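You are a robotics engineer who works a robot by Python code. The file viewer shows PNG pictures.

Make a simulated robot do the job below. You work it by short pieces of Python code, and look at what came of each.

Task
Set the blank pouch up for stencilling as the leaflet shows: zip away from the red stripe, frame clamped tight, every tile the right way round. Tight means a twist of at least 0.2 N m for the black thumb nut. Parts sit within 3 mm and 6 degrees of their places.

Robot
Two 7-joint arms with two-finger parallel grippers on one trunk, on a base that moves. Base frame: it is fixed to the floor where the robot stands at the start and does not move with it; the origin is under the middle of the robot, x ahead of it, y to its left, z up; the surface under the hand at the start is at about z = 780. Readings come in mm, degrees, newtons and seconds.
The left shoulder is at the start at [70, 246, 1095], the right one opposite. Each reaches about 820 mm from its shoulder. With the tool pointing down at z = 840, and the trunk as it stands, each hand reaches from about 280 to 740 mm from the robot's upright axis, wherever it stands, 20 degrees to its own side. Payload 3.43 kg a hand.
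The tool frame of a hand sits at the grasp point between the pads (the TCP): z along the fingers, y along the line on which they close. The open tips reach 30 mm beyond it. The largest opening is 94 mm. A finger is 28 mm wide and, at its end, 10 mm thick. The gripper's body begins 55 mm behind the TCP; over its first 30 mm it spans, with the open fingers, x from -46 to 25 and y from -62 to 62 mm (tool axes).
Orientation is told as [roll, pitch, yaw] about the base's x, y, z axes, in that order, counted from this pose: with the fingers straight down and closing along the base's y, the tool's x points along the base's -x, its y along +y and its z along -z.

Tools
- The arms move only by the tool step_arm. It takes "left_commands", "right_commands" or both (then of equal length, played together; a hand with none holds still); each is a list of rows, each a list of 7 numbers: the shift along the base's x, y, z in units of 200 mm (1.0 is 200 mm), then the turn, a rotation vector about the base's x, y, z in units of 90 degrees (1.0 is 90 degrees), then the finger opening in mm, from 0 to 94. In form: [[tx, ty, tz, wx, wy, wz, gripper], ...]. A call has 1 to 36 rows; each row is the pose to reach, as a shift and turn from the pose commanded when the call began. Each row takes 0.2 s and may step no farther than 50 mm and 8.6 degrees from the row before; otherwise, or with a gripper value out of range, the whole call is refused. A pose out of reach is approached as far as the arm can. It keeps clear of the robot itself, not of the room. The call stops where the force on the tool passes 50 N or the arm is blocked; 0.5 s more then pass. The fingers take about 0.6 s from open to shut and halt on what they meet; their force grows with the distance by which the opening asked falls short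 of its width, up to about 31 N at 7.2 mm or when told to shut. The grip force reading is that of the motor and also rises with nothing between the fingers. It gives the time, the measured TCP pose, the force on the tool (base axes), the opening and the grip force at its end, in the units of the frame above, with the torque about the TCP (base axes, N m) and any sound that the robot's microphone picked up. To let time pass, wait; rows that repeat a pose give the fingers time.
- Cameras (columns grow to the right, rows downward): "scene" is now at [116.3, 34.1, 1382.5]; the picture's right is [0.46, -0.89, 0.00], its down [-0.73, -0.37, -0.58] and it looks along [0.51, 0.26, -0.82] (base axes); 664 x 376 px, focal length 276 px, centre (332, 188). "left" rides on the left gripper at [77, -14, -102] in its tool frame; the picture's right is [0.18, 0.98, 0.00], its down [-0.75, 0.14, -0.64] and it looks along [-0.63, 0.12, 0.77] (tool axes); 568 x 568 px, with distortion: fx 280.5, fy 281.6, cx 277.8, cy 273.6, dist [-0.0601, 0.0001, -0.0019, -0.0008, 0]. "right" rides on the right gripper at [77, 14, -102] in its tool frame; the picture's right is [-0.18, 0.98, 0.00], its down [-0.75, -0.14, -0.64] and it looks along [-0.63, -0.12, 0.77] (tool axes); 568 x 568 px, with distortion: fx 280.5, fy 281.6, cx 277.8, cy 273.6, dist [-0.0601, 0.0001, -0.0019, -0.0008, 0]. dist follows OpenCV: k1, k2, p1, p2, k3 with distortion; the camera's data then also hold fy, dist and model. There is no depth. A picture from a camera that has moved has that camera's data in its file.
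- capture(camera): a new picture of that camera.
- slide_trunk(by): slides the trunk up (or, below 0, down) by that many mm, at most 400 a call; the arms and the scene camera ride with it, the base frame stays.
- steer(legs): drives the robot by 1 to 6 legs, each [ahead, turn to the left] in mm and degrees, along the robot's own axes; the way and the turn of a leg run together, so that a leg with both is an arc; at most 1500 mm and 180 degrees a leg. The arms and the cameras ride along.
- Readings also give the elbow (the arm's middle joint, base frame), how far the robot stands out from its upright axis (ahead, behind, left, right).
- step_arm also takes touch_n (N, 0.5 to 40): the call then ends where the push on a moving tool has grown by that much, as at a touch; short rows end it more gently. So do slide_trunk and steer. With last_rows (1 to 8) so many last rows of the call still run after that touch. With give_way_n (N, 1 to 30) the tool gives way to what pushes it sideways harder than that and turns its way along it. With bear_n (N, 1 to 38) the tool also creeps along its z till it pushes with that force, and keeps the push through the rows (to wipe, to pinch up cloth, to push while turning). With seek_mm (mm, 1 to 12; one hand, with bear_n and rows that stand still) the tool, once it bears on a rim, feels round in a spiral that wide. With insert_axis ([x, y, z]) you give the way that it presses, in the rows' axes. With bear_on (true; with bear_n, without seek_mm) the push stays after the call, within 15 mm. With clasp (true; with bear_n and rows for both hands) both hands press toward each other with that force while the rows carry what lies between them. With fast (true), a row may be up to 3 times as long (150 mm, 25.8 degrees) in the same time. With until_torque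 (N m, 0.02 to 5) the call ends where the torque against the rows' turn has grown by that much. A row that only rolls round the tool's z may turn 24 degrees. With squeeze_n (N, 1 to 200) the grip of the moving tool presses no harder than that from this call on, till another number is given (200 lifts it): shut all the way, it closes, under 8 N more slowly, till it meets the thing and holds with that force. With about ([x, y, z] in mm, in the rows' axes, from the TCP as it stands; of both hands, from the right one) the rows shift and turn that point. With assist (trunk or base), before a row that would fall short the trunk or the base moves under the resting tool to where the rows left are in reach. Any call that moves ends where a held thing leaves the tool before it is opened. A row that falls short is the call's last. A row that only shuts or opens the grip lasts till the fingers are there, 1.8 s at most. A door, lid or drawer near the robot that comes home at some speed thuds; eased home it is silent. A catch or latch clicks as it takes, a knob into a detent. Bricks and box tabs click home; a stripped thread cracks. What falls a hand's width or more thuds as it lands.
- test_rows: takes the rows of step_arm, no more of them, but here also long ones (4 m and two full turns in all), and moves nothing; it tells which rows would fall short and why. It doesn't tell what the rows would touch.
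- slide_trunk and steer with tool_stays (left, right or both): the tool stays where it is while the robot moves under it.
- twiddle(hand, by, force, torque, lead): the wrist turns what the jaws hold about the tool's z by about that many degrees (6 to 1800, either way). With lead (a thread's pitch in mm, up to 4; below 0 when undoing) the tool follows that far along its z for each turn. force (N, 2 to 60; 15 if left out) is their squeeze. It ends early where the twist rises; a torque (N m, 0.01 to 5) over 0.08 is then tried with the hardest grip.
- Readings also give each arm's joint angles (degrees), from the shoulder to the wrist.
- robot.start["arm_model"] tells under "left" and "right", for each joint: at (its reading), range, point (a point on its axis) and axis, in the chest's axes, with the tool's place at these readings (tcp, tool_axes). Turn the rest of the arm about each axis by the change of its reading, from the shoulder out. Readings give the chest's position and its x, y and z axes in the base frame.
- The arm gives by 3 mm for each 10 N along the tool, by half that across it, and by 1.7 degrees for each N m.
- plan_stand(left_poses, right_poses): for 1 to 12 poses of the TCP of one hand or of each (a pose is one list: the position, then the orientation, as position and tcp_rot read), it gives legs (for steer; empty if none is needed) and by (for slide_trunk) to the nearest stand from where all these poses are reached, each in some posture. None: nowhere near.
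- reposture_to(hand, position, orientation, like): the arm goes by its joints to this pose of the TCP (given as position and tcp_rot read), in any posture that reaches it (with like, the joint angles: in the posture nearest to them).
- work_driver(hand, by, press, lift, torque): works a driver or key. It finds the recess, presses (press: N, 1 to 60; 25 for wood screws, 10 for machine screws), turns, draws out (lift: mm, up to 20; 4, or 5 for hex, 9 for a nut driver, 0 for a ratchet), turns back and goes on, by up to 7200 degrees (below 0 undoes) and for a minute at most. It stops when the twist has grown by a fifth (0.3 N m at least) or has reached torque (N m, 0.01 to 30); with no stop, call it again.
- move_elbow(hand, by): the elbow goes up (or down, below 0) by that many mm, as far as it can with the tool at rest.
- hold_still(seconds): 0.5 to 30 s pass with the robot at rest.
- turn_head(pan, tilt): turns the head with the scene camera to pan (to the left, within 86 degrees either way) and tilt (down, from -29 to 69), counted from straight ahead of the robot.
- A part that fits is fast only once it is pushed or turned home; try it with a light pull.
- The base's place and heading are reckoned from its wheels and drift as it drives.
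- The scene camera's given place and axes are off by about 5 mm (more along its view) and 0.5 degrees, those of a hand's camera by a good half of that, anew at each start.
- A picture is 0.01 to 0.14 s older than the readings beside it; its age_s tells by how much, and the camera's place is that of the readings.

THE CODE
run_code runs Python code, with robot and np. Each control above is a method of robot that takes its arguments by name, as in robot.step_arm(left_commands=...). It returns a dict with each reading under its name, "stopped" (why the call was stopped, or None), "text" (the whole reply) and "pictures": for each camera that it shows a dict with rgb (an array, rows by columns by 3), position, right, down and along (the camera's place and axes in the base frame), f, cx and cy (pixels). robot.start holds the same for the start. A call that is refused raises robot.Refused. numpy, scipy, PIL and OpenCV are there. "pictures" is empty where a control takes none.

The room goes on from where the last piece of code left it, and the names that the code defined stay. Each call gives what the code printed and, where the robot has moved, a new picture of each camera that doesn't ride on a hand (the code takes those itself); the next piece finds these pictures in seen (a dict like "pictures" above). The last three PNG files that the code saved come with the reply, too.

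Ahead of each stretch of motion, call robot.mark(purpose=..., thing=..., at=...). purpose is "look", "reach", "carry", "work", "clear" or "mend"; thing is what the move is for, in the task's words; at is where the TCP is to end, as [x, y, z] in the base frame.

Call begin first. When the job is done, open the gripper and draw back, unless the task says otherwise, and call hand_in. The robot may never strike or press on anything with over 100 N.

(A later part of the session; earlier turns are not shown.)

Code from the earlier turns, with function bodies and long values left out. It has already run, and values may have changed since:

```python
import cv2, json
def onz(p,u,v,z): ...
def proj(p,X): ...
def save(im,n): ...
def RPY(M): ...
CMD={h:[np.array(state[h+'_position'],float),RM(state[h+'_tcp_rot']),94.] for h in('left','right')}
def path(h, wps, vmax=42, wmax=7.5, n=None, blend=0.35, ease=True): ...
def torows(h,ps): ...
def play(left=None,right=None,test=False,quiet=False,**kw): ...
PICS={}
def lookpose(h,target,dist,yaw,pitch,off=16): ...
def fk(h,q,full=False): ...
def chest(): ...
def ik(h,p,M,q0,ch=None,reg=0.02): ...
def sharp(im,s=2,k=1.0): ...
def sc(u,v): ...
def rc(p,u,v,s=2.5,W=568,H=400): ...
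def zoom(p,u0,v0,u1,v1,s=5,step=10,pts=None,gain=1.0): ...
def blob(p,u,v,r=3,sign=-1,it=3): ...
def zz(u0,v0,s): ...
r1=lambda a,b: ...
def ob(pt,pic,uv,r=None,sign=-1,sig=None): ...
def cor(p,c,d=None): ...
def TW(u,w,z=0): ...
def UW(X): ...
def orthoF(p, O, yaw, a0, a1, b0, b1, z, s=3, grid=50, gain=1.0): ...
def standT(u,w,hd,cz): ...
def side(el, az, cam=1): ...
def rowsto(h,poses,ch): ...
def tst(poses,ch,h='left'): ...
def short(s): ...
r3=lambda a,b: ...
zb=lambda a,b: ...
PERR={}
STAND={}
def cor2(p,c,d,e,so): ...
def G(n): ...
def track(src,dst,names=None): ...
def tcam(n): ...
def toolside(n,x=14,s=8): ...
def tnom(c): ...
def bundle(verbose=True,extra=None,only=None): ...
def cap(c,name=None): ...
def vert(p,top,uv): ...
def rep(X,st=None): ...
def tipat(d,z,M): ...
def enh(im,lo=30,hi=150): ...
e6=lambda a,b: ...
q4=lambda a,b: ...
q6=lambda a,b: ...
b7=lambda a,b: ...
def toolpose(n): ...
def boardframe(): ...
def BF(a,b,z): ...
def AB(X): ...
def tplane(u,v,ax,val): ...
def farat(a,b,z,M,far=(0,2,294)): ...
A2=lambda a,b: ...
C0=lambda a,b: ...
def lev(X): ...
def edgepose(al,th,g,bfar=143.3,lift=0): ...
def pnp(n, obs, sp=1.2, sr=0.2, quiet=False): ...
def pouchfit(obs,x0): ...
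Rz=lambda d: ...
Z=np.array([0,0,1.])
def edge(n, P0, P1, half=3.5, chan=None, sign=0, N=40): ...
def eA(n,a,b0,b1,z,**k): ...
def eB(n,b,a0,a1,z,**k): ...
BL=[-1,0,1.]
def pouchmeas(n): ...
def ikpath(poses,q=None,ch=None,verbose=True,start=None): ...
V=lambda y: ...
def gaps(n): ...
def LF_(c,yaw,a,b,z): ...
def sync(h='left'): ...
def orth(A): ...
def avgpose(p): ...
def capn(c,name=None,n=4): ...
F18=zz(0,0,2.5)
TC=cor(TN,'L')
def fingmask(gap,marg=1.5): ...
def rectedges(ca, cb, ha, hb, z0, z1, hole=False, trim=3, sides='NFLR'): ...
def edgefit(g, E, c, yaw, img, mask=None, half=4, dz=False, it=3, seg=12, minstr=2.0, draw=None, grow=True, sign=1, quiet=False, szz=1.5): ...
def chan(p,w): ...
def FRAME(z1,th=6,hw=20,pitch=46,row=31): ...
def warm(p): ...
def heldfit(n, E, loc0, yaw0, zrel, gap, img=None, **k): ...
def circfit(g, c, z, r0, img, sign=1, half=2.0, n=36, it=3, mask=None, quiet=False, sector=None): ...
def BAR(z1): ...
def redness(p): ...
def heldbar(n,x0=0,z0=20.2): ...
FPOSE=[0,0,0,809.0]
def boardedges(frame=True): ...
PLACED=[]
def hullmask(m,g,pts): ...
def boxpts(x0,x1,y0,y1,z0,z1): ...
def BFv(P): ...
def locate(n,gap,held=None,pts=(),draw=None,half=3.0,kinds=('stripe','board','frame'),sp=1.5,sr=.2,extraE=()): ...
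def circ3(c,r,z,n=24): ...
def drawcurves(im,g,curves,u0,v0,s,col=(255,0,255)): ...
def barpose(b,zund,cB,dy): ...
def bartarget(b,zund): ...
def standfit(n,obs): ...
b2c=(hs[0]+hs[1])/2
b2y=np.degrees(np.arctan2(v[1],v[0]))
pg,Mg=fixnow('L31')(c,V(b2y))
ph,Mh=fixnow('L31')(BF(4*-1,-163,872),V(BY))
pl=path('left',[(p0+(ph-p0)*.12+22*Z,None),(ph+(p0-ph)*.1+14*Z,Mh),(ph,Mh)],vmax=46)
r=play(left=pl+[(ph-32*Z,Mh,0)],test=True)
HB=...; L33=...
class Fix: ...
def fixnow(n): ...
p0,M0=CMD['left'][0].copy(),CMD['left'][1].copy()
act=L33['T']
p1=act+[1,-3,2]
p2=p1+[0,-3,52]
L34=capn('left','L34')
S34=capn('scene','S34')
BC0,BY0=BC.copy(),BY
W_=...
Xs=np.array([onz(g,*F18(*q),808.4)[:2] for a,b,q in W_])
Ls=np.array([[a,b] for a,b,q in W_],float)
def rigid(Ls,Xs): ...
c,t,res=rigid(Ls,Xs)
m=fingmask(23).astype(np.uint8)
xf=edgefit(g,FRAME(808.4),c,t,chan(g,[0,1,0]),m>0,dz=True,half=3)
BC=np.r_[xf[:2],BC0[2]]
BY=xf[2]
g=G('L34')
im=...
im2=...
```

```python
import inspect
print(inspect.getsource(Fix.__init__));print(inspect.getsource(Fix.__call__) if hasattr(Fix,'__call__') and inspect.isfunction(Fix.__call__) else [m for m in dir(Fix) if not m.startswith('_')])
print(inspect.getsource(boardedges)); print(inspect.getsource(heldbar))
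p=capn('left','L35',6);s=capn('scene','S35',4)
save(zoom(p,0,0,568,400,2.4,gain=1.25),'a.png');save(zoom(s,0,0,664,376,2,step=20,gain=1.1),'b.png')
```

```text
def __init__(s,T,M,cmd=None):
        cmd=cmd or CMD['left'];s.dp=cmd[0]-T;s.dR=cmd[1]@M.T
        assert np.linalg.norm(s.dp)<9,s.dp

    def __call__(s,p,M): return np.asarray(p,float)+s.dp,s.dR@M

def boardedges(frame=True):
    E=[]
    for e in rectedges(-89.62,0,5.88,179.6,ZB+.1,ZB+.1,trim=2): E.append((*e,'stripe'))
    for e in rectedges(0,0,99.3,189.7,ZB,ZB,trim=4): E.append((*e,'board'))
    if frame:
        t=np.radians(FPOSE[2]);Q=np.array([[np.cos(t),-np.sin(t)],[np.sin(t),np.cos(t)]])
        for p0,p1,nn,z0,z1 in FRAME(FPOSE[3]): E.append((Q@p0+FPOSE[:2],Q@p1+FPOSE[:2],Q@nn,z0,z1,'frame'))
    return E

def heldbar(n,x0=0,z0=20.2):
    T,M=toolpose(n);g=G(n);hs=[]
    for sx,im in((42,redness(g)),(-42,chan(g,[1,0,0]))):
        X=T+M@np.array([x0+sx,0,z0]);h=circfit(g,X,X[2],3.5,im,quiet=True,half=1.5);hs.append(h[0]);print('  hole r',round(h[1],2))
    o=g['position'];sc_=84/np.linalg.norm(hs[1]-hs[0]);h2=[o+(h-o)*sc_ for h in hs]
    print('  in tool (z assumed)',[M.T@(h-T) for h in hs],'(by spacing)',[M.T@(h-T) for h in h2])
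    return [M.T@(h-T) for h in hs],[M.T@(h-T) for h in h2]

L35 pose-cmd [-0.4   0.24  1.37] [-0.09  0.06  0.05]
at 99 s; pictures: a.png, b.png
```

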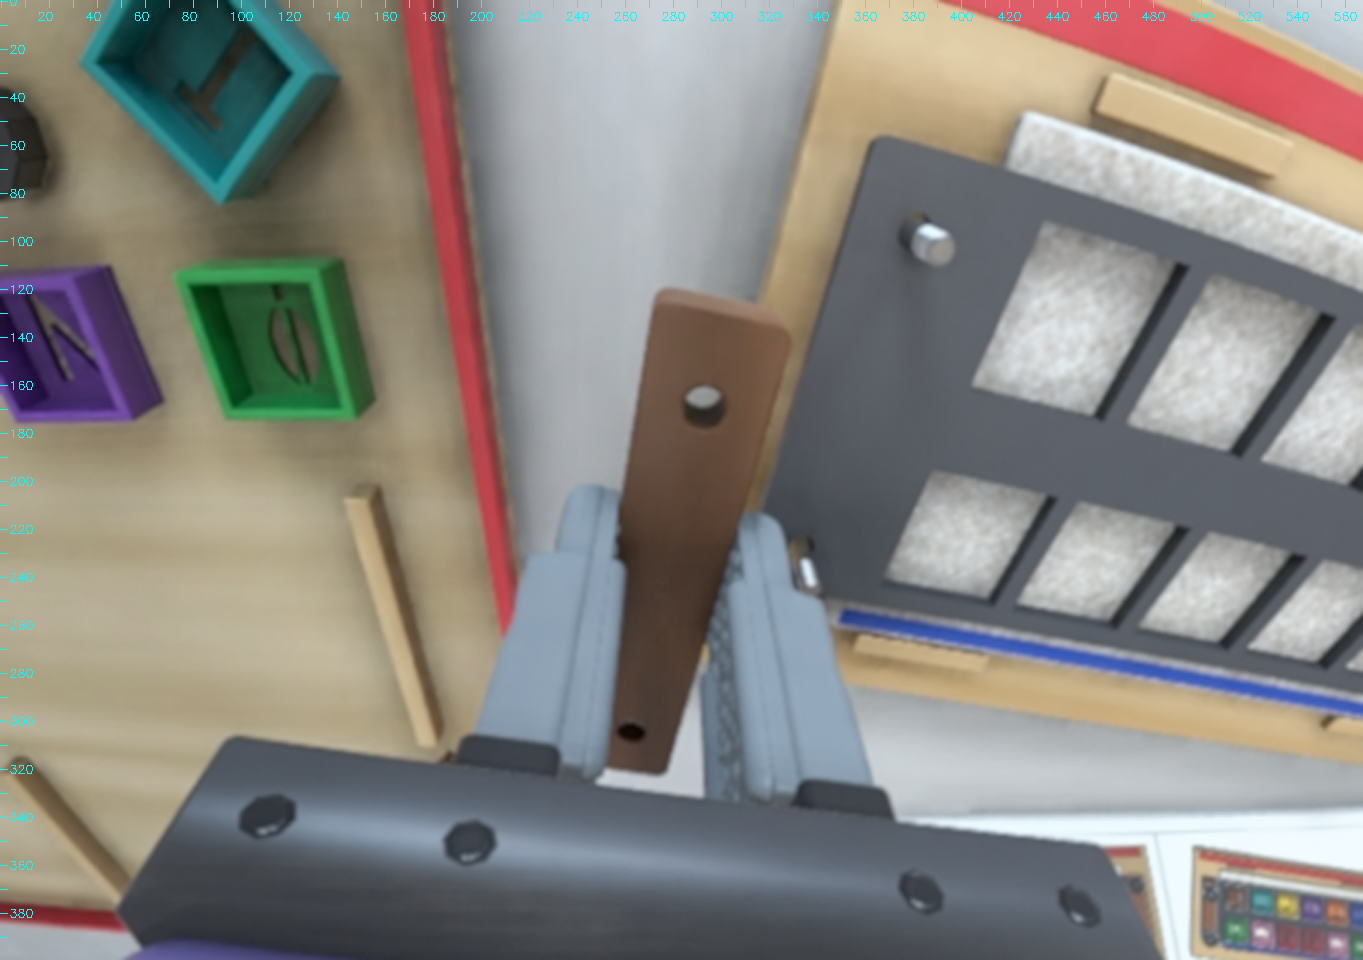

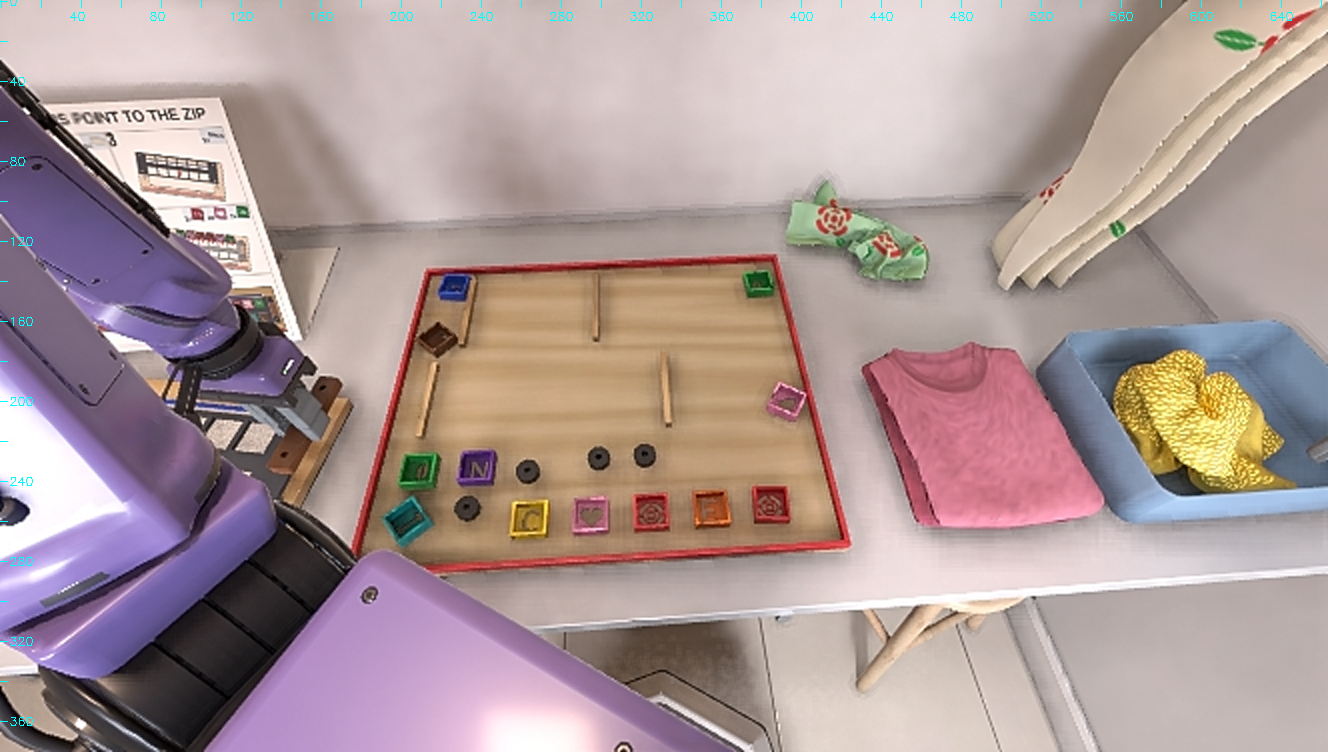

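```python
T,M=locate('L35',23.2,held=HB,kinds=('frame',),draw='a.png')
g=G('L35')
pts=[]
for a in(-42,42):
    for z in (808.4,820,830.5):
        for t in np.linspace(0,6.28,12,endpoint=False): pts.append(proj(g,BF(a+3*np.cos(t),-163+3*np.sin(t),z)))
def zc(p,u0,v0,u1,v1,s,pts,gain=1.3):
    im=zoom(p,u0,v0,u1,v1,s,gain=gain)
    for q in np.reshape(pts,(-1,2)): cv2.circle(im,(int((q[0]-u0+.5)*s),int((q[1]-v0+.5)*s)),1,(255,0,255),-1)
    return im
save(np.hstack([zc(g,360,75,415,130,12,pts),zc(g,310,205,365,260,12,pts)]),'b.png')
print(AB(g['position']))
hb=heldbar('L35',-4.35)
```

```text
L35 perr [-1.02 -0.51  1.16  0.03  0.33  0.18] grow [0.   0.   0.22] n [  0   0 107] med [0.25] tcp in board [  26.29 -206.33  883.71] yaw 0.38
[ -50.73 -219.46  982.64]
  hole r 3.53
  hole r 3.32
  in tool (z assumed) [array([37.62,  0.21, 20.2 ]), array([-46.34,   0.13,  20.2 ])] (by spacing) [array([37.6 ,  0.21, 20.26]), array([-46.4 ,   0.14,  20.26])]
at 99 s; pictures: a.png, b.png
```

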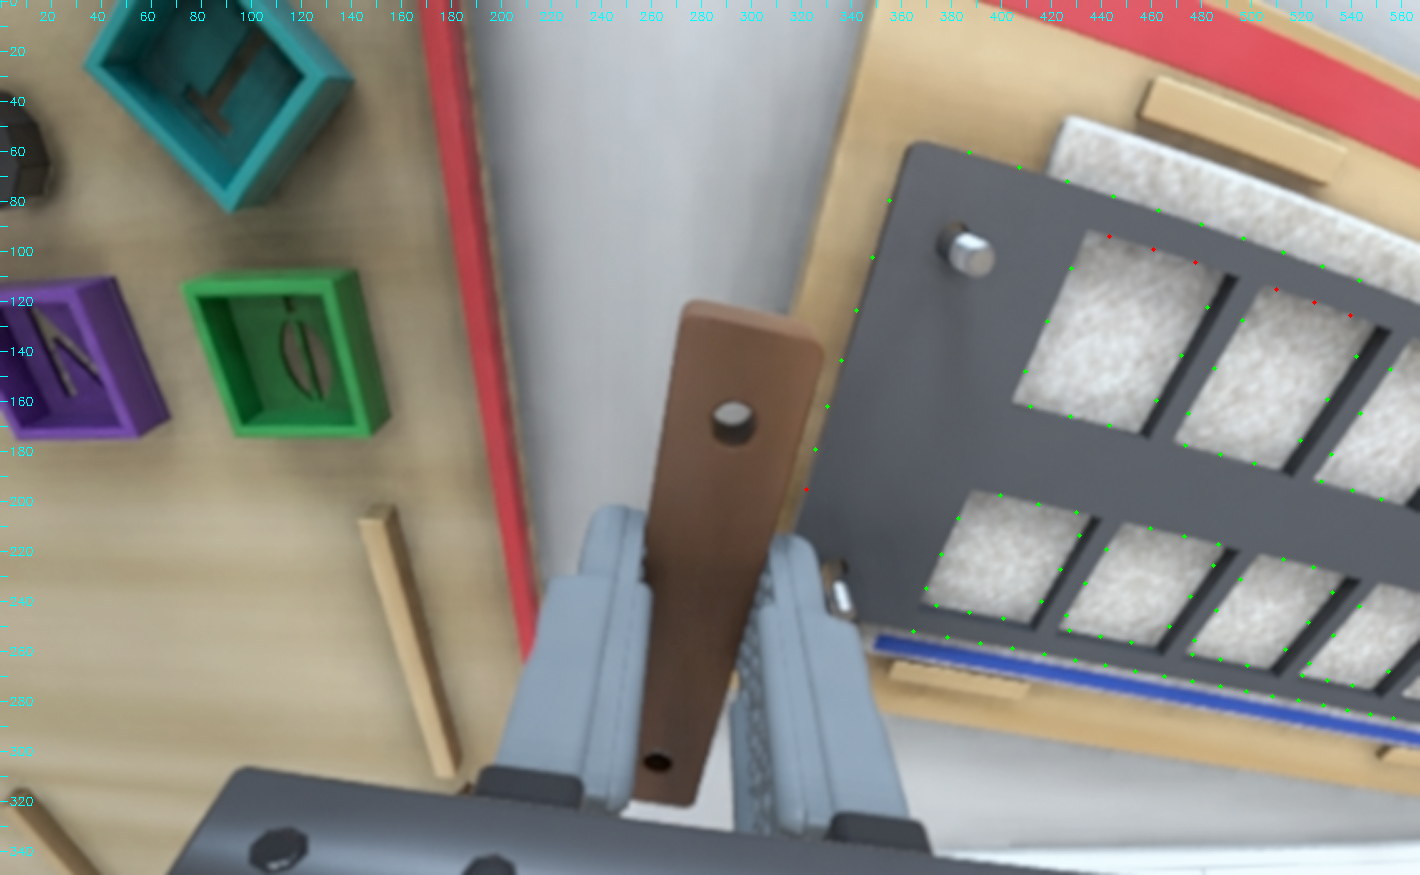

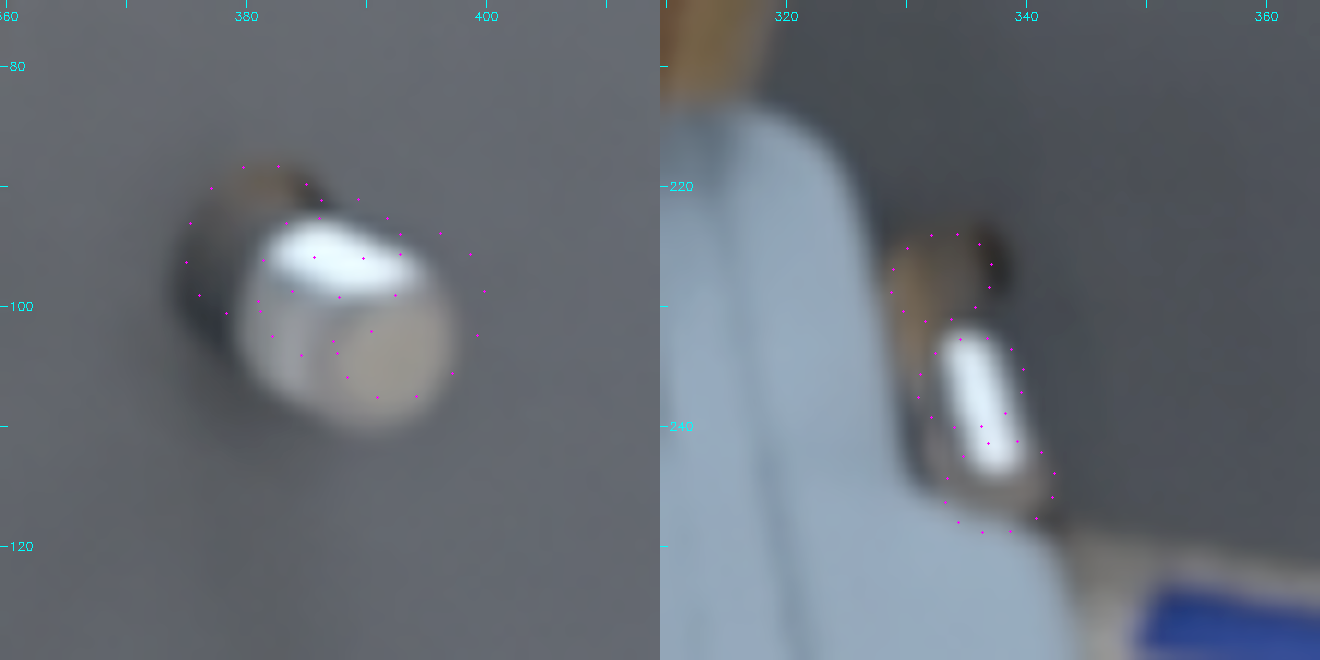

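```python
def BF0(a,b,z):
    t=np.radians(BY0);return np.array([BC0[0]+a*np.cos(t)-b*np.sin(t),BC0[1]+a*np.sin(t)+b*np.cos(t),z])
tiles=[];names=[]
for n in PICS:
    if n[0]!='L' : continue
    k=int(''.join(c for c in n[1:] if c.isdigit()) or 0)
    g=G(n);F_=BF0 if k<33 else BF
    for (a,b) in((-42,-163),):
        X=F_(a,b,820);d=X-g['position']
        if d@g['along']<30: continue
        q=proj(g,X)
        if 25<q[0]<543 and 25<q[1]<330:
            pts=[proj(g,F_(a+3*np.cos(t),b+3*np.sin(t),z)) for z in(808.4,830.5) for t in np.linspace(0,6.28,12,endpoint=False)]
            u,v=q.astype(int);im=zc(g,u-24,v-24,u+24,v+24,7,pts);cv2.putText(im,n+' %d'%np.linalg.norm(d),(60,320),0,.7,(0,255,0),2);tiles.append(im);names.append(n)
print(names)
while len(tiles)%4: tiles.append(np.zeros_like(tiles[0]))
save(np.vstack([np.hstack(tiles[i:i+4]) for i in range(0,len(tiles),4)]),'a.png')
```

```text
['L0', 'L3', 'L4', 'L13', 'L14', 'L33', 'L34', 'L35']
at 99 s; pictures: a.png
```

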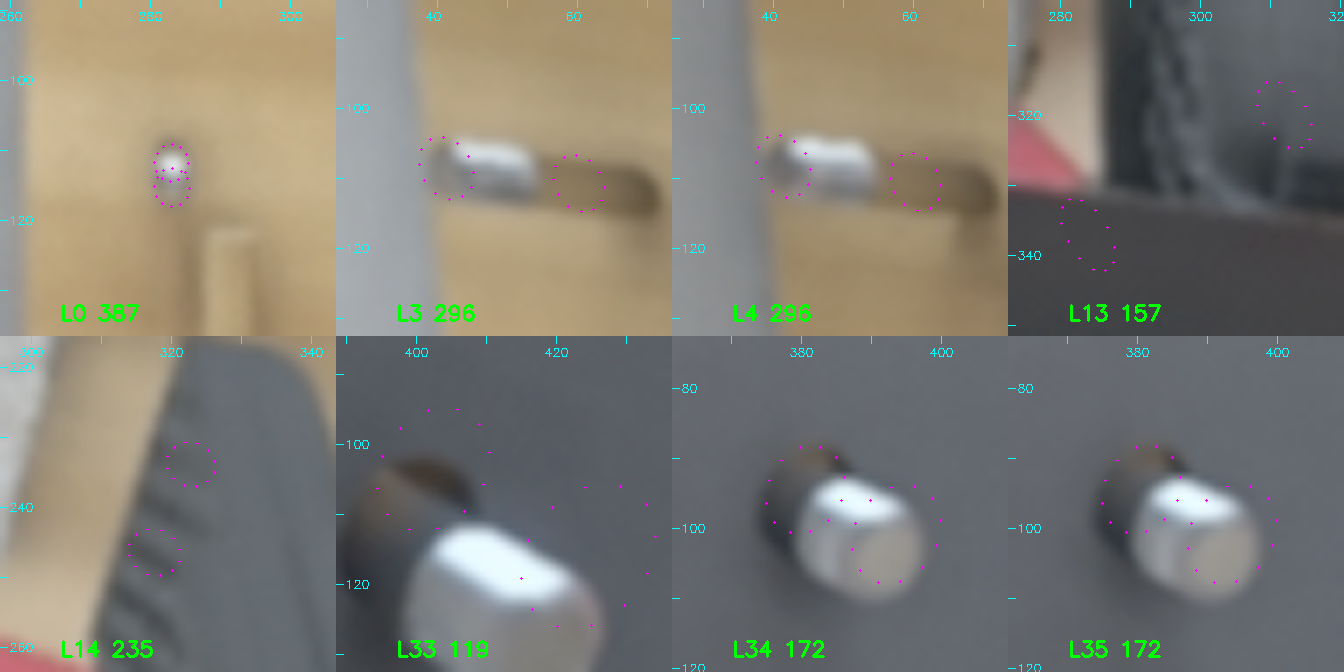

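```python
print(PERR.get('L33'),PICS['L33']['cmd'][0],STAND['L33'])
T,M=locate('L33',23.2,held=HB,kinds=('frame',),half=4,sp=3,draw='a.png')
g=G('L33');print(AB(g['position']))
pts=[proj(g,BF(-42+r*np.cos(t),-163+r*np.sin(t),z)) for z,r in((808.4,3.5),(820,3),(830.5,3)) for t in np.linspace(0,6.28,24,endpoint=False)]
save(zc(g,375,85,445,150,14,pts),'b.png')
```

```text
[ 1.43  2.17 -0.28 -0.13  0.16 -0.76] [429.26 447.95 816.32] 2
L33 perr [ 1.97 -1.96  0.29 -0.24  0.29  0.2 ] grow [0.   0.   0.14] n [ 0  0 68] med [0.19] tcp in board [  24.71 -197.89  828.37] yaw -0.6
[ -54.06 -209.43  926.12]
at 99 s; pictures: a.png, b.png
```

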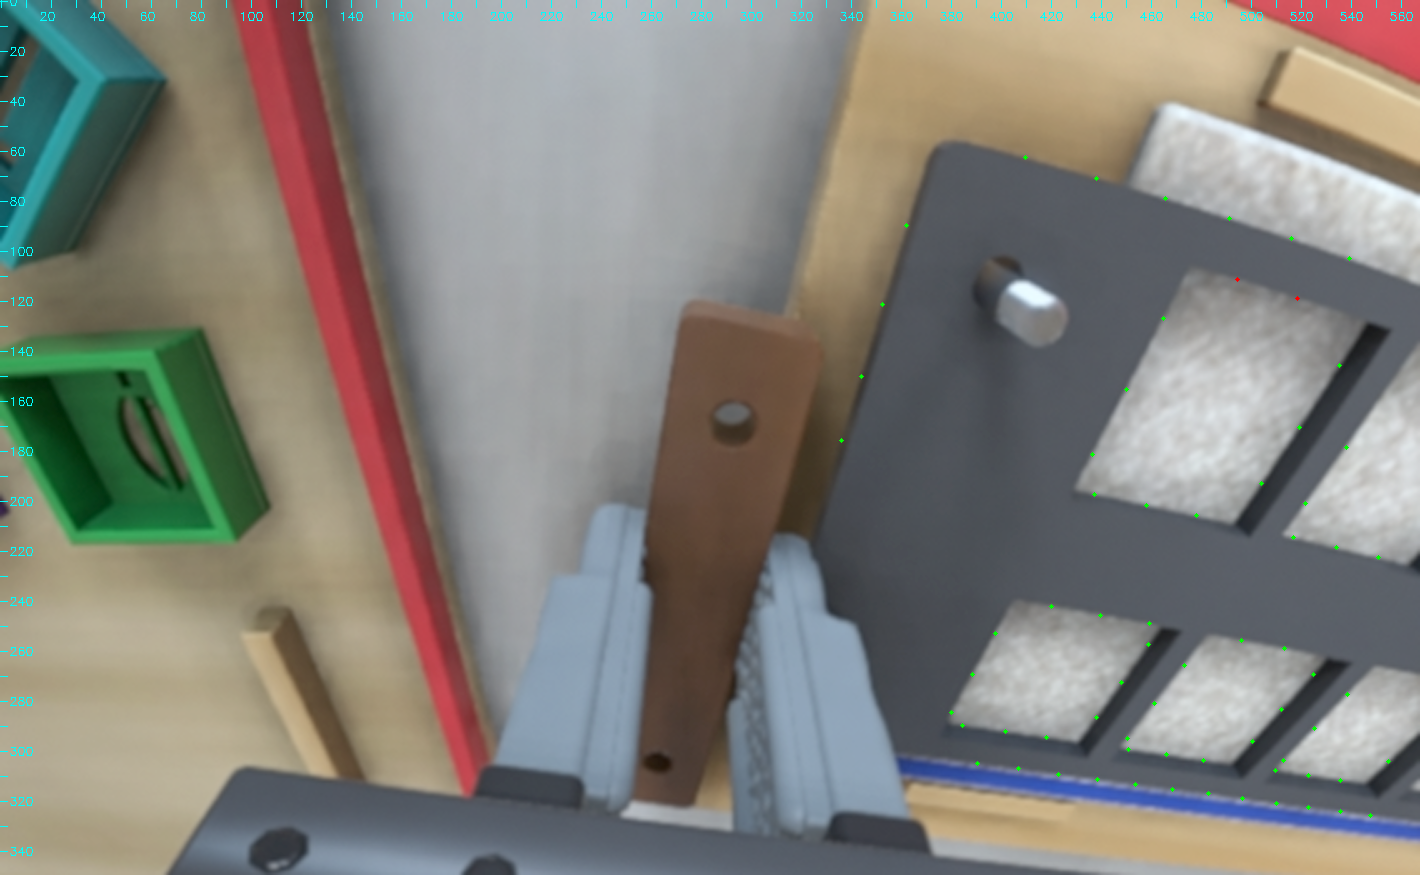

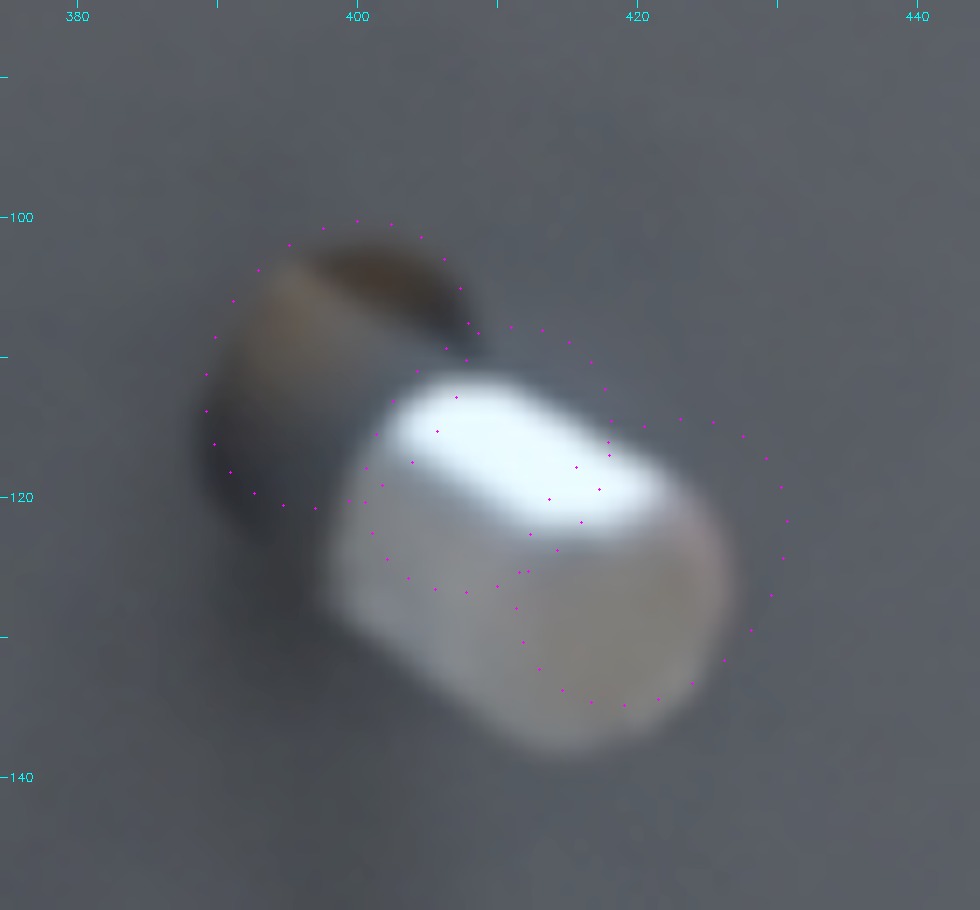

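```python
BCf=BC.copy()
BC=BCf+np.r_[0.9*np.array([np.cos(np.radians(BY)),np.sin(np.radians(BY))])-0.3*np.array([-np.sin(np.radians(BY)),np.cos(np.radians(BY))]),0]
FPOSE=[-0.55,0.3,0,808.4]
ims=[]
for n,bx in(('L33',[(375,85,445,150)]),('L35',[(363,75,409,121),(314,212,360,258)])):
    T,M=locate(n,23.2,held=HB,kinds=('frame','stripe'),half=4,sp=3 if n=='L33' else 1.5,draw='a.png')
    g=G(n)
    pts=[proj(g,BF(a+r*np.cos(t)+o[0],-163+r*np.sin(t)+o[1],z)) for a in(-42,42) for z,r,o in((808.4,3.5,FPOSE),(820,3,(0,0)),(829.5,3,(0,0))) for t in np.linspace(0,6.28,24,endpoint=False)]
    for b_ in bx: ims.append(cv2.resize(zc(g,*b_,10,pts),(460,460)))
save(np.hstack(ims),'b.png')
```

```text
L33 perr [ 1.84 -1.54  0.45 -0.19  0.3   0.2 ] grow [0.13 0.   0.15] n [ 1  0 68] med [2.55, 0.23] tcp in board [  24.17 -197.65  828.45] yaw -0.59
L35 perr [-0.96  0.65  0.6   0.22  0.19  0.14] grow [0.15 0.   0.28] n [ 11   0 108] med [0.26, 0.27] tcp in board [  25.62 -206.22  884.62] yaw 0.32
at 99 s; pictures: a.png, b.png
```

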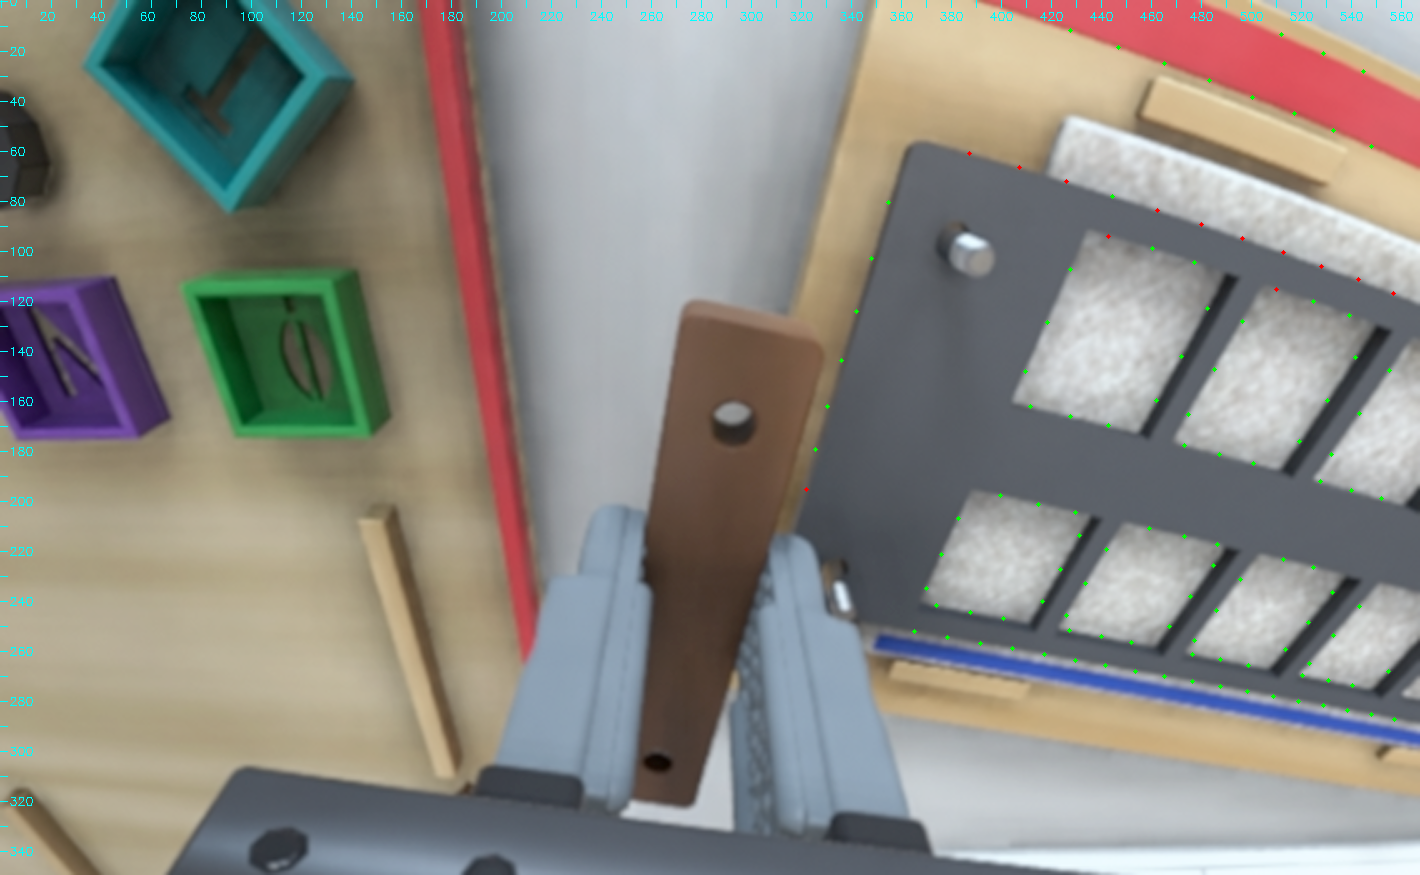

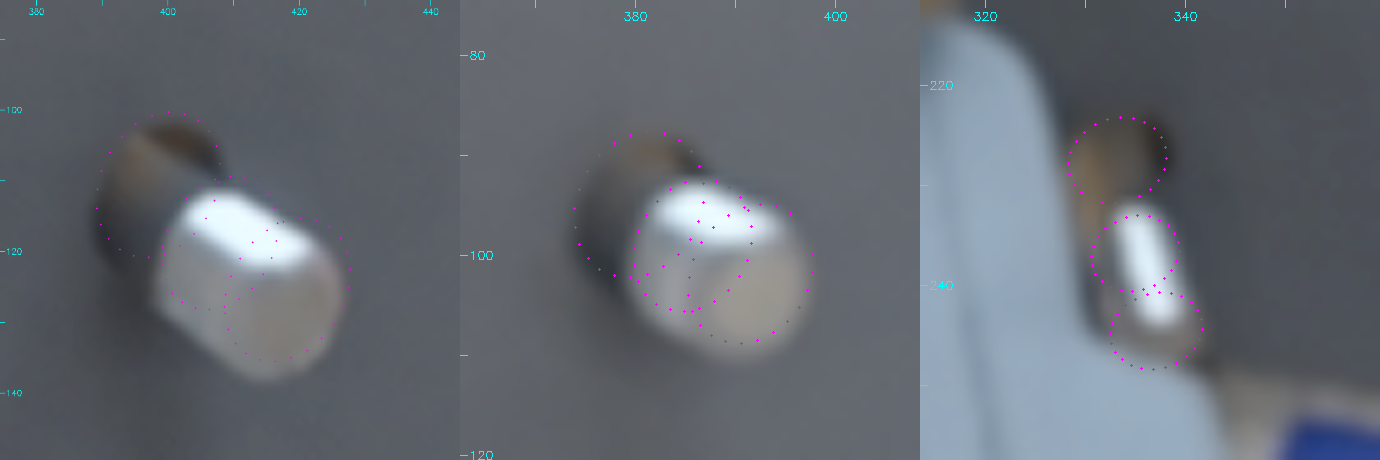

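```python
ea=np.array([np.cos(np.radians(BY)),np.sin(np.radians(BY)),0]);eb=np.array([-ea[1],ea[0],0])
BC=BC+0.35*ea;FPOSE=[-0.9,0.3,0,808.4]
T,M=locate('L35',23.2,held=HB,kinds=('frame','stripe'),half=3)
cB=np.array([-4.37,0.17,20.2]);dy=0.05
fx=fixnow('L35');print(fx.dp)
P1,M1=fx(*barpose(-163,834.5,cB,dy));print(P1,RPY(M1),AB(P1),AB(CMD['left'][0]))
assert 858<P1[2]<872
mid=P1+np.array([0,0,9.])-eb*3
rows=path('left',[(mid,M1,0),(P1,M1,0)],vmax=22)
for r_ in rows: print(AB(r_[0]))
robot.mark(purpose='carry',thing='clamp bar',at=P1.tolist())
r=play(left=rows,touch_n=None) if False else play(left=rows)
p=capn('left','L36',5)
T,M=locate('L36',23.2,held=HB,kinds=('frame','stripe'),draw='a.png')
hb=heldbar('L36',-4.37)
print([AB(T+M@h) for h in hb[0]])
```

```text
L35 perr [-0.98  0.09  1.04  0.09  0.26  0.16] grow [0.06 0.   0.25] n [ 11   0 107] med [0.13, 0.26] tcp in board [  25.32 -206.09  884.09] yaw 0.35
[ 2.64  0.23 -0.5 ]
[399.18 469.8  866.2 ] [-0.2  -0.22  7.24] [  -1.72 -163.28  866.2 ] [  27.96 -206.19  883.59]
[  23.   -199.51  882.19]
[  13.06 -186.16  879.38]
[   3.13 -172.8   876.57]
[  -1.72 -165.15  871.81]
[  -1.72 -163.28  866.2 ]
t 100.9 stopped: None
  left [398.7, 469.6, 869.2] [0.0, -0.2, 7.1] F [-0.1, -0.1, 0.2] T [-0.03, 0.02, 0.02] gap 23.2 gf 30.7 J [164.7, 19.6, -70.5, 130.9, 26.5, -31.0, -60.3]
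L36 pose-cmd [-0.99  0.25  2.72] [ 0.21  0.03 -0.16]
L36 perr [-0.4  -0.39  0.99 -0.05  0.08  0.12] grow [-0.02  0.    0.13] n [ 30   0 120] med [0.08, 0.22] tcp in board [  -5.1  -162.92  867.98] yaw -0.24
  hole r 3.13
  hole r 3.3
  in tool (z assumed) [array([37.34,  0.29, 20.2 ]), array([-46.28,   0.11,  20.2 ])] (by spacing) [array([37.15,  0.35, 20.75]), array([-46.85,   0.17,  20.75])]
[array([ -42.35, -162.41,  847.62]), array([  41.27, -162.95,  847.98])]
at 101 s; pictures: scene, a.png
```

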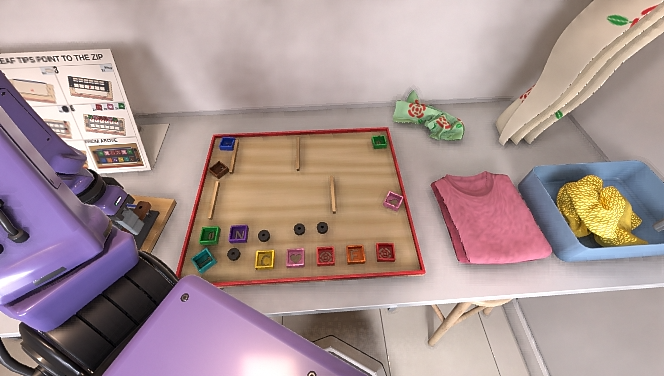

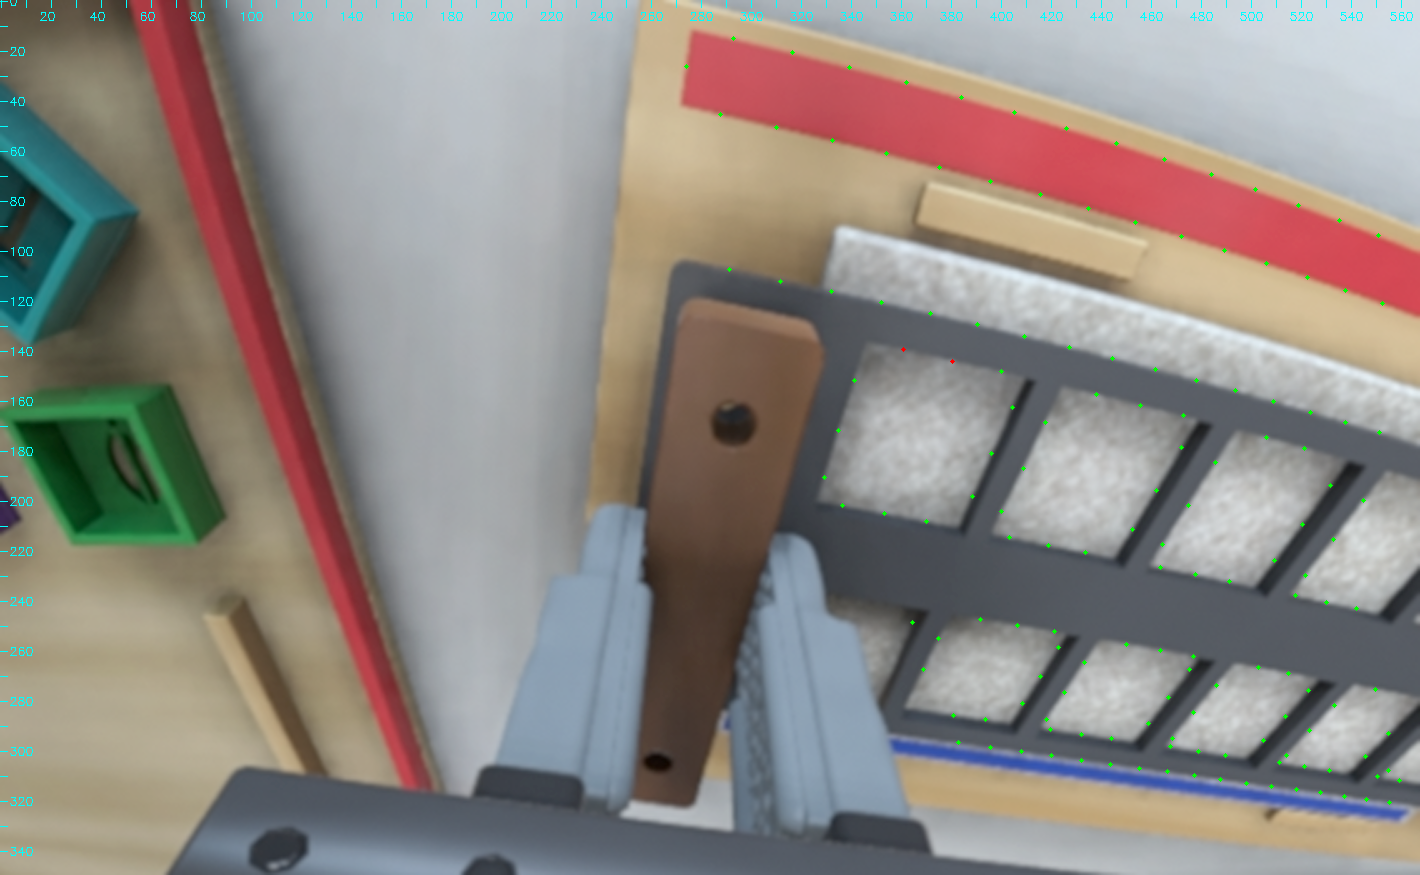

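```python
fx=fixnow('L36');print(fx.dp)
P1,M1=fx(*barpose(-163,831.8,cB,dy));print(P1-CMD['left'][0],RPY(M1))
assert -6<(P1-CMD['left'][0])[2]<-2
r=play(left=path('left',[(P1,M1,0)],n=2),touch_n=5)
p=capn('left','L37',5)
T,M=locate('L37',23.2,held=HB,kinds=('frame','stripe'))
print([AB(T+M@(cB+[s,0,12])) for s in(42,-42)])
g=G('L37')
pts=[proj(g,BF(-42+3*np.cos(t),-163+3*np.sin(t),829.8)) for t in np.linspace(0,6.28,24,endpoint=False)]
save(zc(g,275,150,311,186,20,pts,gain=1.8),'a.png')
```

```text
[ 3.39  0.07 -1.78]
[ 0.75 -0.16 -3.98] [-0.36  0.03  7.52]
t 101.9 stopped: None
  left [399.3, 469.7, 864.0] [0.0, -0.2, 7.5] F [-0.4, 0.8, -0.2] T [-0.03, 0.03, -0.03] gap 23.2 gf 31.2 J [162.5, 19.8, -70.2, 130.8, 31.0, -30.8, -63.7]
L37 pose-cmd [-1.33  0.41  1.84] [ 0.39 -0.23 -0.02]
L37 perr [-0.51 -0.18  0.41 -0.03  0.13  0.11] grow [-0.01  0.    0.14] n [ 28   0 119] med [0.08, 0.23] tcp in board [  -4.92 -163.02  863.67] yaw 0.23
[array([ -42.41, -162.9 ,  831.3 ]), array([  41.58, -162.57,  831.67])]
at 102 s; pictures: scene, a.png
```

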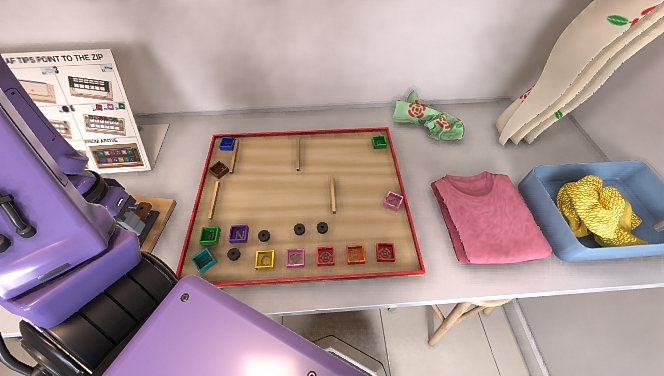

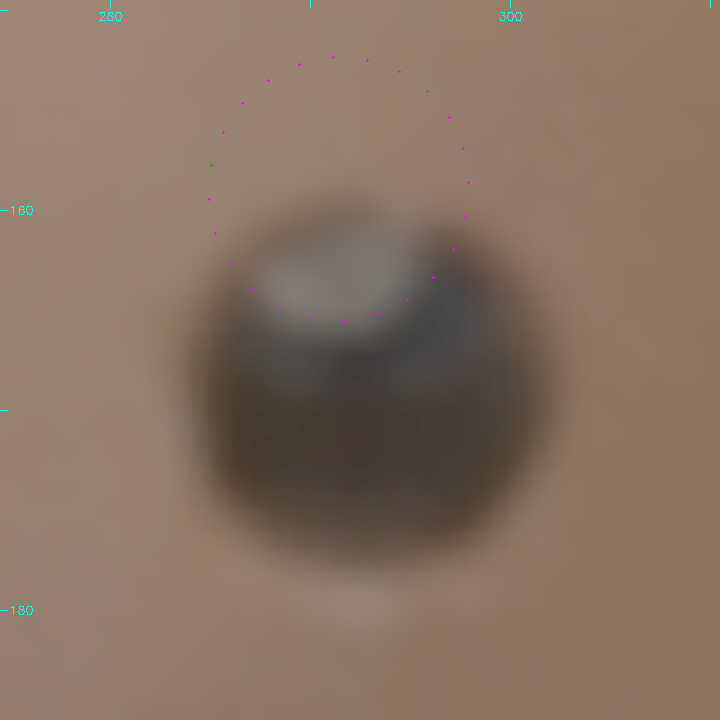

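```python
fx=fixnow('L37')
Pa,Ma=barpose(-163.2,831.0,cB,dy);P1,M1=fx(Pa+0.1*ea,Ma);print(P1-CMD['left'][0])
P2=P1-[0,0,23.0]
assert 836<P2[2]<842,P2
rows=[(P1,M1,0)]+[(P1+(P2-P1)*k/5,M1,0) for k in range(1,6)]
robot.mark(purpose='carry',thing='clamp bar',at=P2.tolist())
r=play(left=rows,touch_n=7)
p=capn('left','L38',5)
T,M=locate('L38',23.2,held=HB,kinds=('frame','stripe'),draw='a.png')
print([AB(T+M@(cB+[s,0,12])) for s in(42,-42)])
```

```text
[ 0.69 -0.27 -0.47]
t 103.5 stopped: None
  left [399.4, 470.6, 839.4] [-0.6, 0.0, 7.5] F [0.2, -0.3, 2.0] T [0.03, -0.11, 0.0] gap 23.2 gf 31.5 J [159.7, 23.9, -68.5, 129.5, 34.9, -28.0, -68.3]
L38 pose-cmd [-1.05  0.41  1.76] [-0.01 -0.32  0.17]
L38 perr [-0.75  0.6  -0.85  0.04  0.09  0.11] grow [-0.    0.    0.13] n [23  0 97] med [0.06, 0.2] tcp in board [  -4.27 -163.76  841.49] yaw 0.21
[array([ -41.92, -163.98,  809.31]), array([  42.08, -163.68,  809.27])]
at 104 s; pictures: scene, a.png
```

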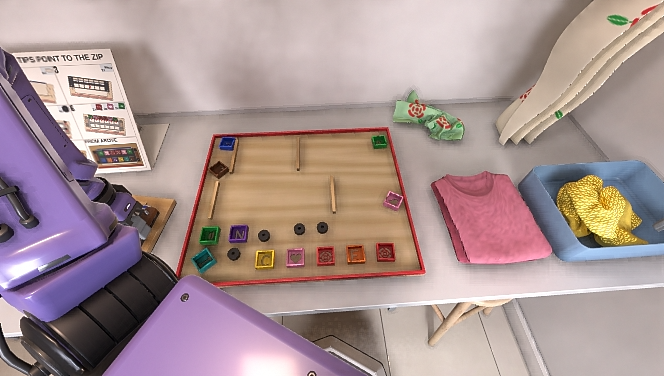

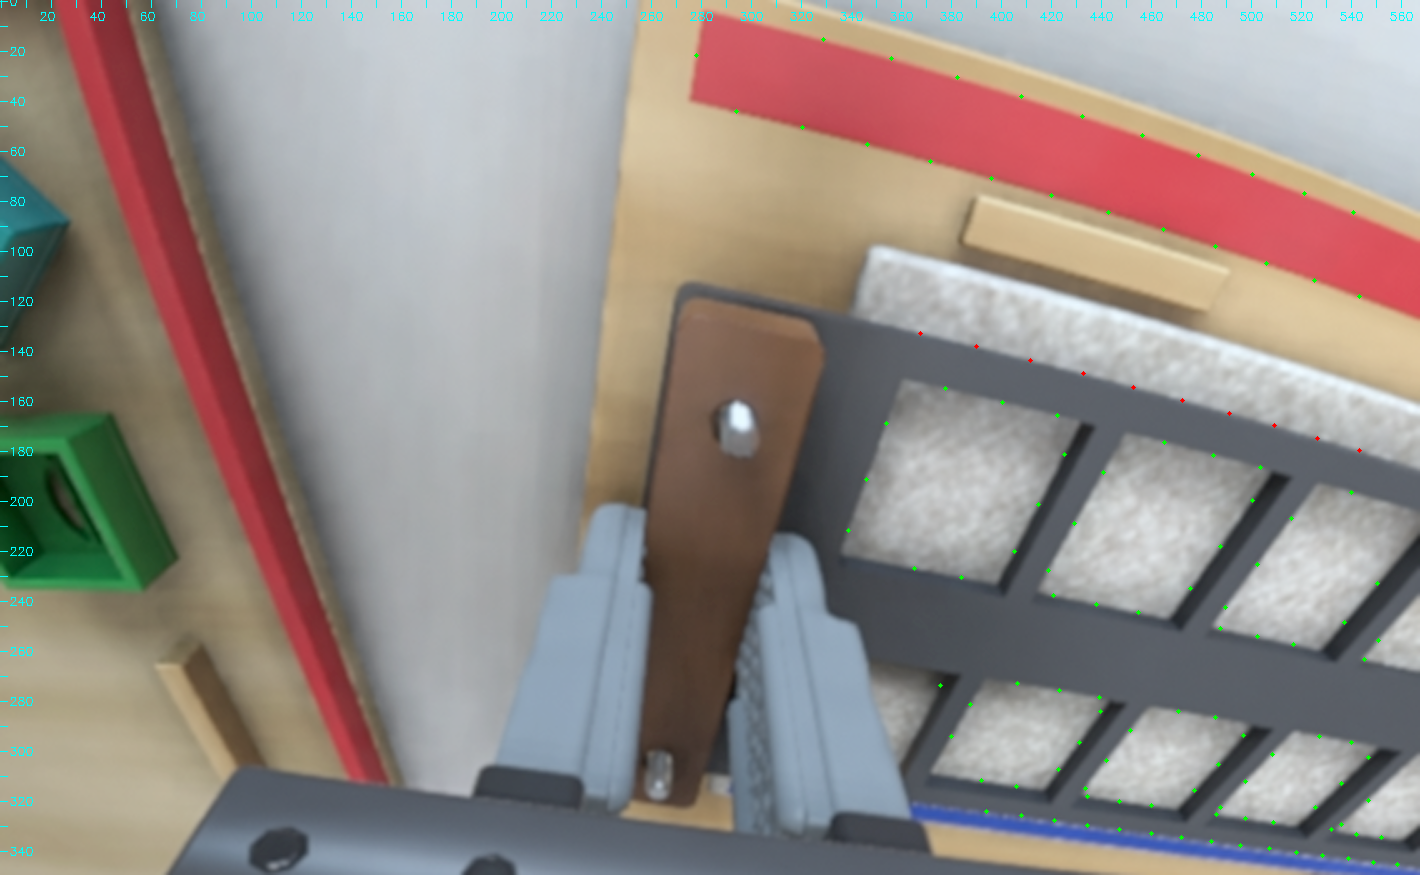

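```python
P0,M0,_=CMD['left']
robot.mark(purpose='clear',thing='clamp bar',at=(P0+[0,0,50]).tolist())
rows=[(P0-[0,0,0.4],M0,32),(P0,M0,36),(P0+[0,0,8],M0,38),(P0+[0,0,28],M0,40),(P0+[0,0,48],M0,44),(P0+[0,0,56],M0,46)]
r=play(left=rows)
print(r['text'])
PLACED.append((-59,59,-177,-149,808,840))
p=capn('left','L39',5)
T,M=locate('L39',46,kinds=('frame','stripe'),draw='a.png')
print([ (j['range']) for j in robot.start['arm_model']['left']['joints']] if 'joints' in robot.start['arm_model']['left'] else robot.start['arm_model']['left'].keys())
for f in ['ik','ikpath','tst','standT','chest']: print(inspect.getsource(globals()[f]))
```

```text
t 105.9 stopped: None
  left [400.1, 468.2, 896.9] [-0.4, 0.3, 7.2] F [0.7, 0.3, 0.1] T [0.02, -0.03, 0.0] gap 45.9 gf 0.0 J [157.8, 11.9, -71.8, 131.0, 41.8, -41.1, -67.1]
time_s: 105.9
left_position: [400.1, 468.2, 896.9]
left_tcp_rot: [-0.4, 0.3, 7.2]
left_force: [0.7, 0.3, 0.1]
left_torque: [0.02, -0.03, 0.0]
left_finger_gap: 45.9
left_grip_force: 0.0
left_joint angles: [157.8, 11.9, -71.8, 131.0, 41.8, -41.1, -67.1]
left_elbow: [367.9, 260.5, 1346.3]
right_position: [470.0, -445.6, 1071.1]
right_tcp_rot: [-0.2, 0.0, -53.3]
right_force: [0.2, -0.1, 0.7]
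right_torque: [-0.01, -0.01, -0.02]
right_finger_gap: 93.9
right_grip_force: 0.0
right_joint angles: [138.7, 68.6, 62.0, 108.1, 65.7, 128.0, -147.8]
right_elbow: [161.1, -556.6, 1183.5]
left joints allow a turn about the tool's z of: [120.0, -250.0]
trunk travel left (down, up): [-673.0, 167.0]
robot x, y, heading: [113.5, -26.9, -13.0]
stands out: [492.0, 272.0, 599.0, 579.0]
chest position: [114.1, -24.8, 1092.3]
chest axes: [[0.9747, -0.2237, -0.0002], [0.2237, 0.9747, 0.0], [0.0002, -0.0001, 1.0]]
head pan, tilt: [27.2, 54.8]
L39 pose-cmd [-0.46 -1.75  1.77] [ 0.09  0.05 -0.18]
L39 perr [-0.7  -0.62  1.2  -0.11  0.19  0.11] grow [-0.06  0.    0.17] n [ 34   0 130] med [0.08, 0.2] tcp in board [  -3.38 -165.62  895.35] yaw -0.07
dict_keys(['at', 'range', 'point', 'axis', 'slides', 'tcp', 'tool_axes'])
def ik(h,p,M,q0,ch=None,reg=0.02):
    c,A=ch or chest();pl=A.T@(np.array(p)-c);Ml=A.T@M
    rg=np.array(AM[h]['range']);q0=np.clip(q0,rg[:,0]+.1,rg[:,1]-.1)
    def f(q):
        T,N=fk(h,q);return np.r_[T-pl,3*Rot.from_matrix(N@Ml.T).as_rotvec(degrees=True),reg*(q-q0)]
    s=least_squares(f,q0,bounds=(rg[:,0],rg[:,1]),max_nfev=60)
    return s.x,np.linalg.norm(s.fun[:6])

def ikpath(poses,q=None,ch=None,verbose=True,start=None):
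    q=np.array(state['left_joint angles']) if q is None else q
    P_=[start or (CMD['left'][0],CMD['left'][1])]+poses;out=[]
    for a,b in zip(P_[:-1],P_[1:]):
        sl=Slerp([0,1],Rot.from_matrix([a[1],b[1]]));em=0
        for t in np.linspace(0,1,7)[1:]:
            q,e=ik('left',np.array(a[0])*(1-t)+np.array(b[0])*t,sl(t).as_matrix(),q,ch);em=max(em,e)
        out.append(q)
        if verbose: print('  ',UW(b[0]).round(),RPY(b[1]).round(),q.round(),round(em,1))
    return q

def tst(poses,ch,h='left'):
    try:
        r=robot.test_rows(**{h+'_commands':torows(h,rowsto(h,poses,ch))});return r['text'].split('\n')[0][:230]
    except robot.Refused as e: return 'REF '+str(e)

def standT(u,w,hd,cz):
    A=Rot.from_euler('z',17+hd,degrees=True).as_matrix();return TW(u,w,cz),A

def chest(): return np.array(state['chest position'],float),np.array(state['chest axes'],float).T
at 106 s; pictures: scene, a.png
```

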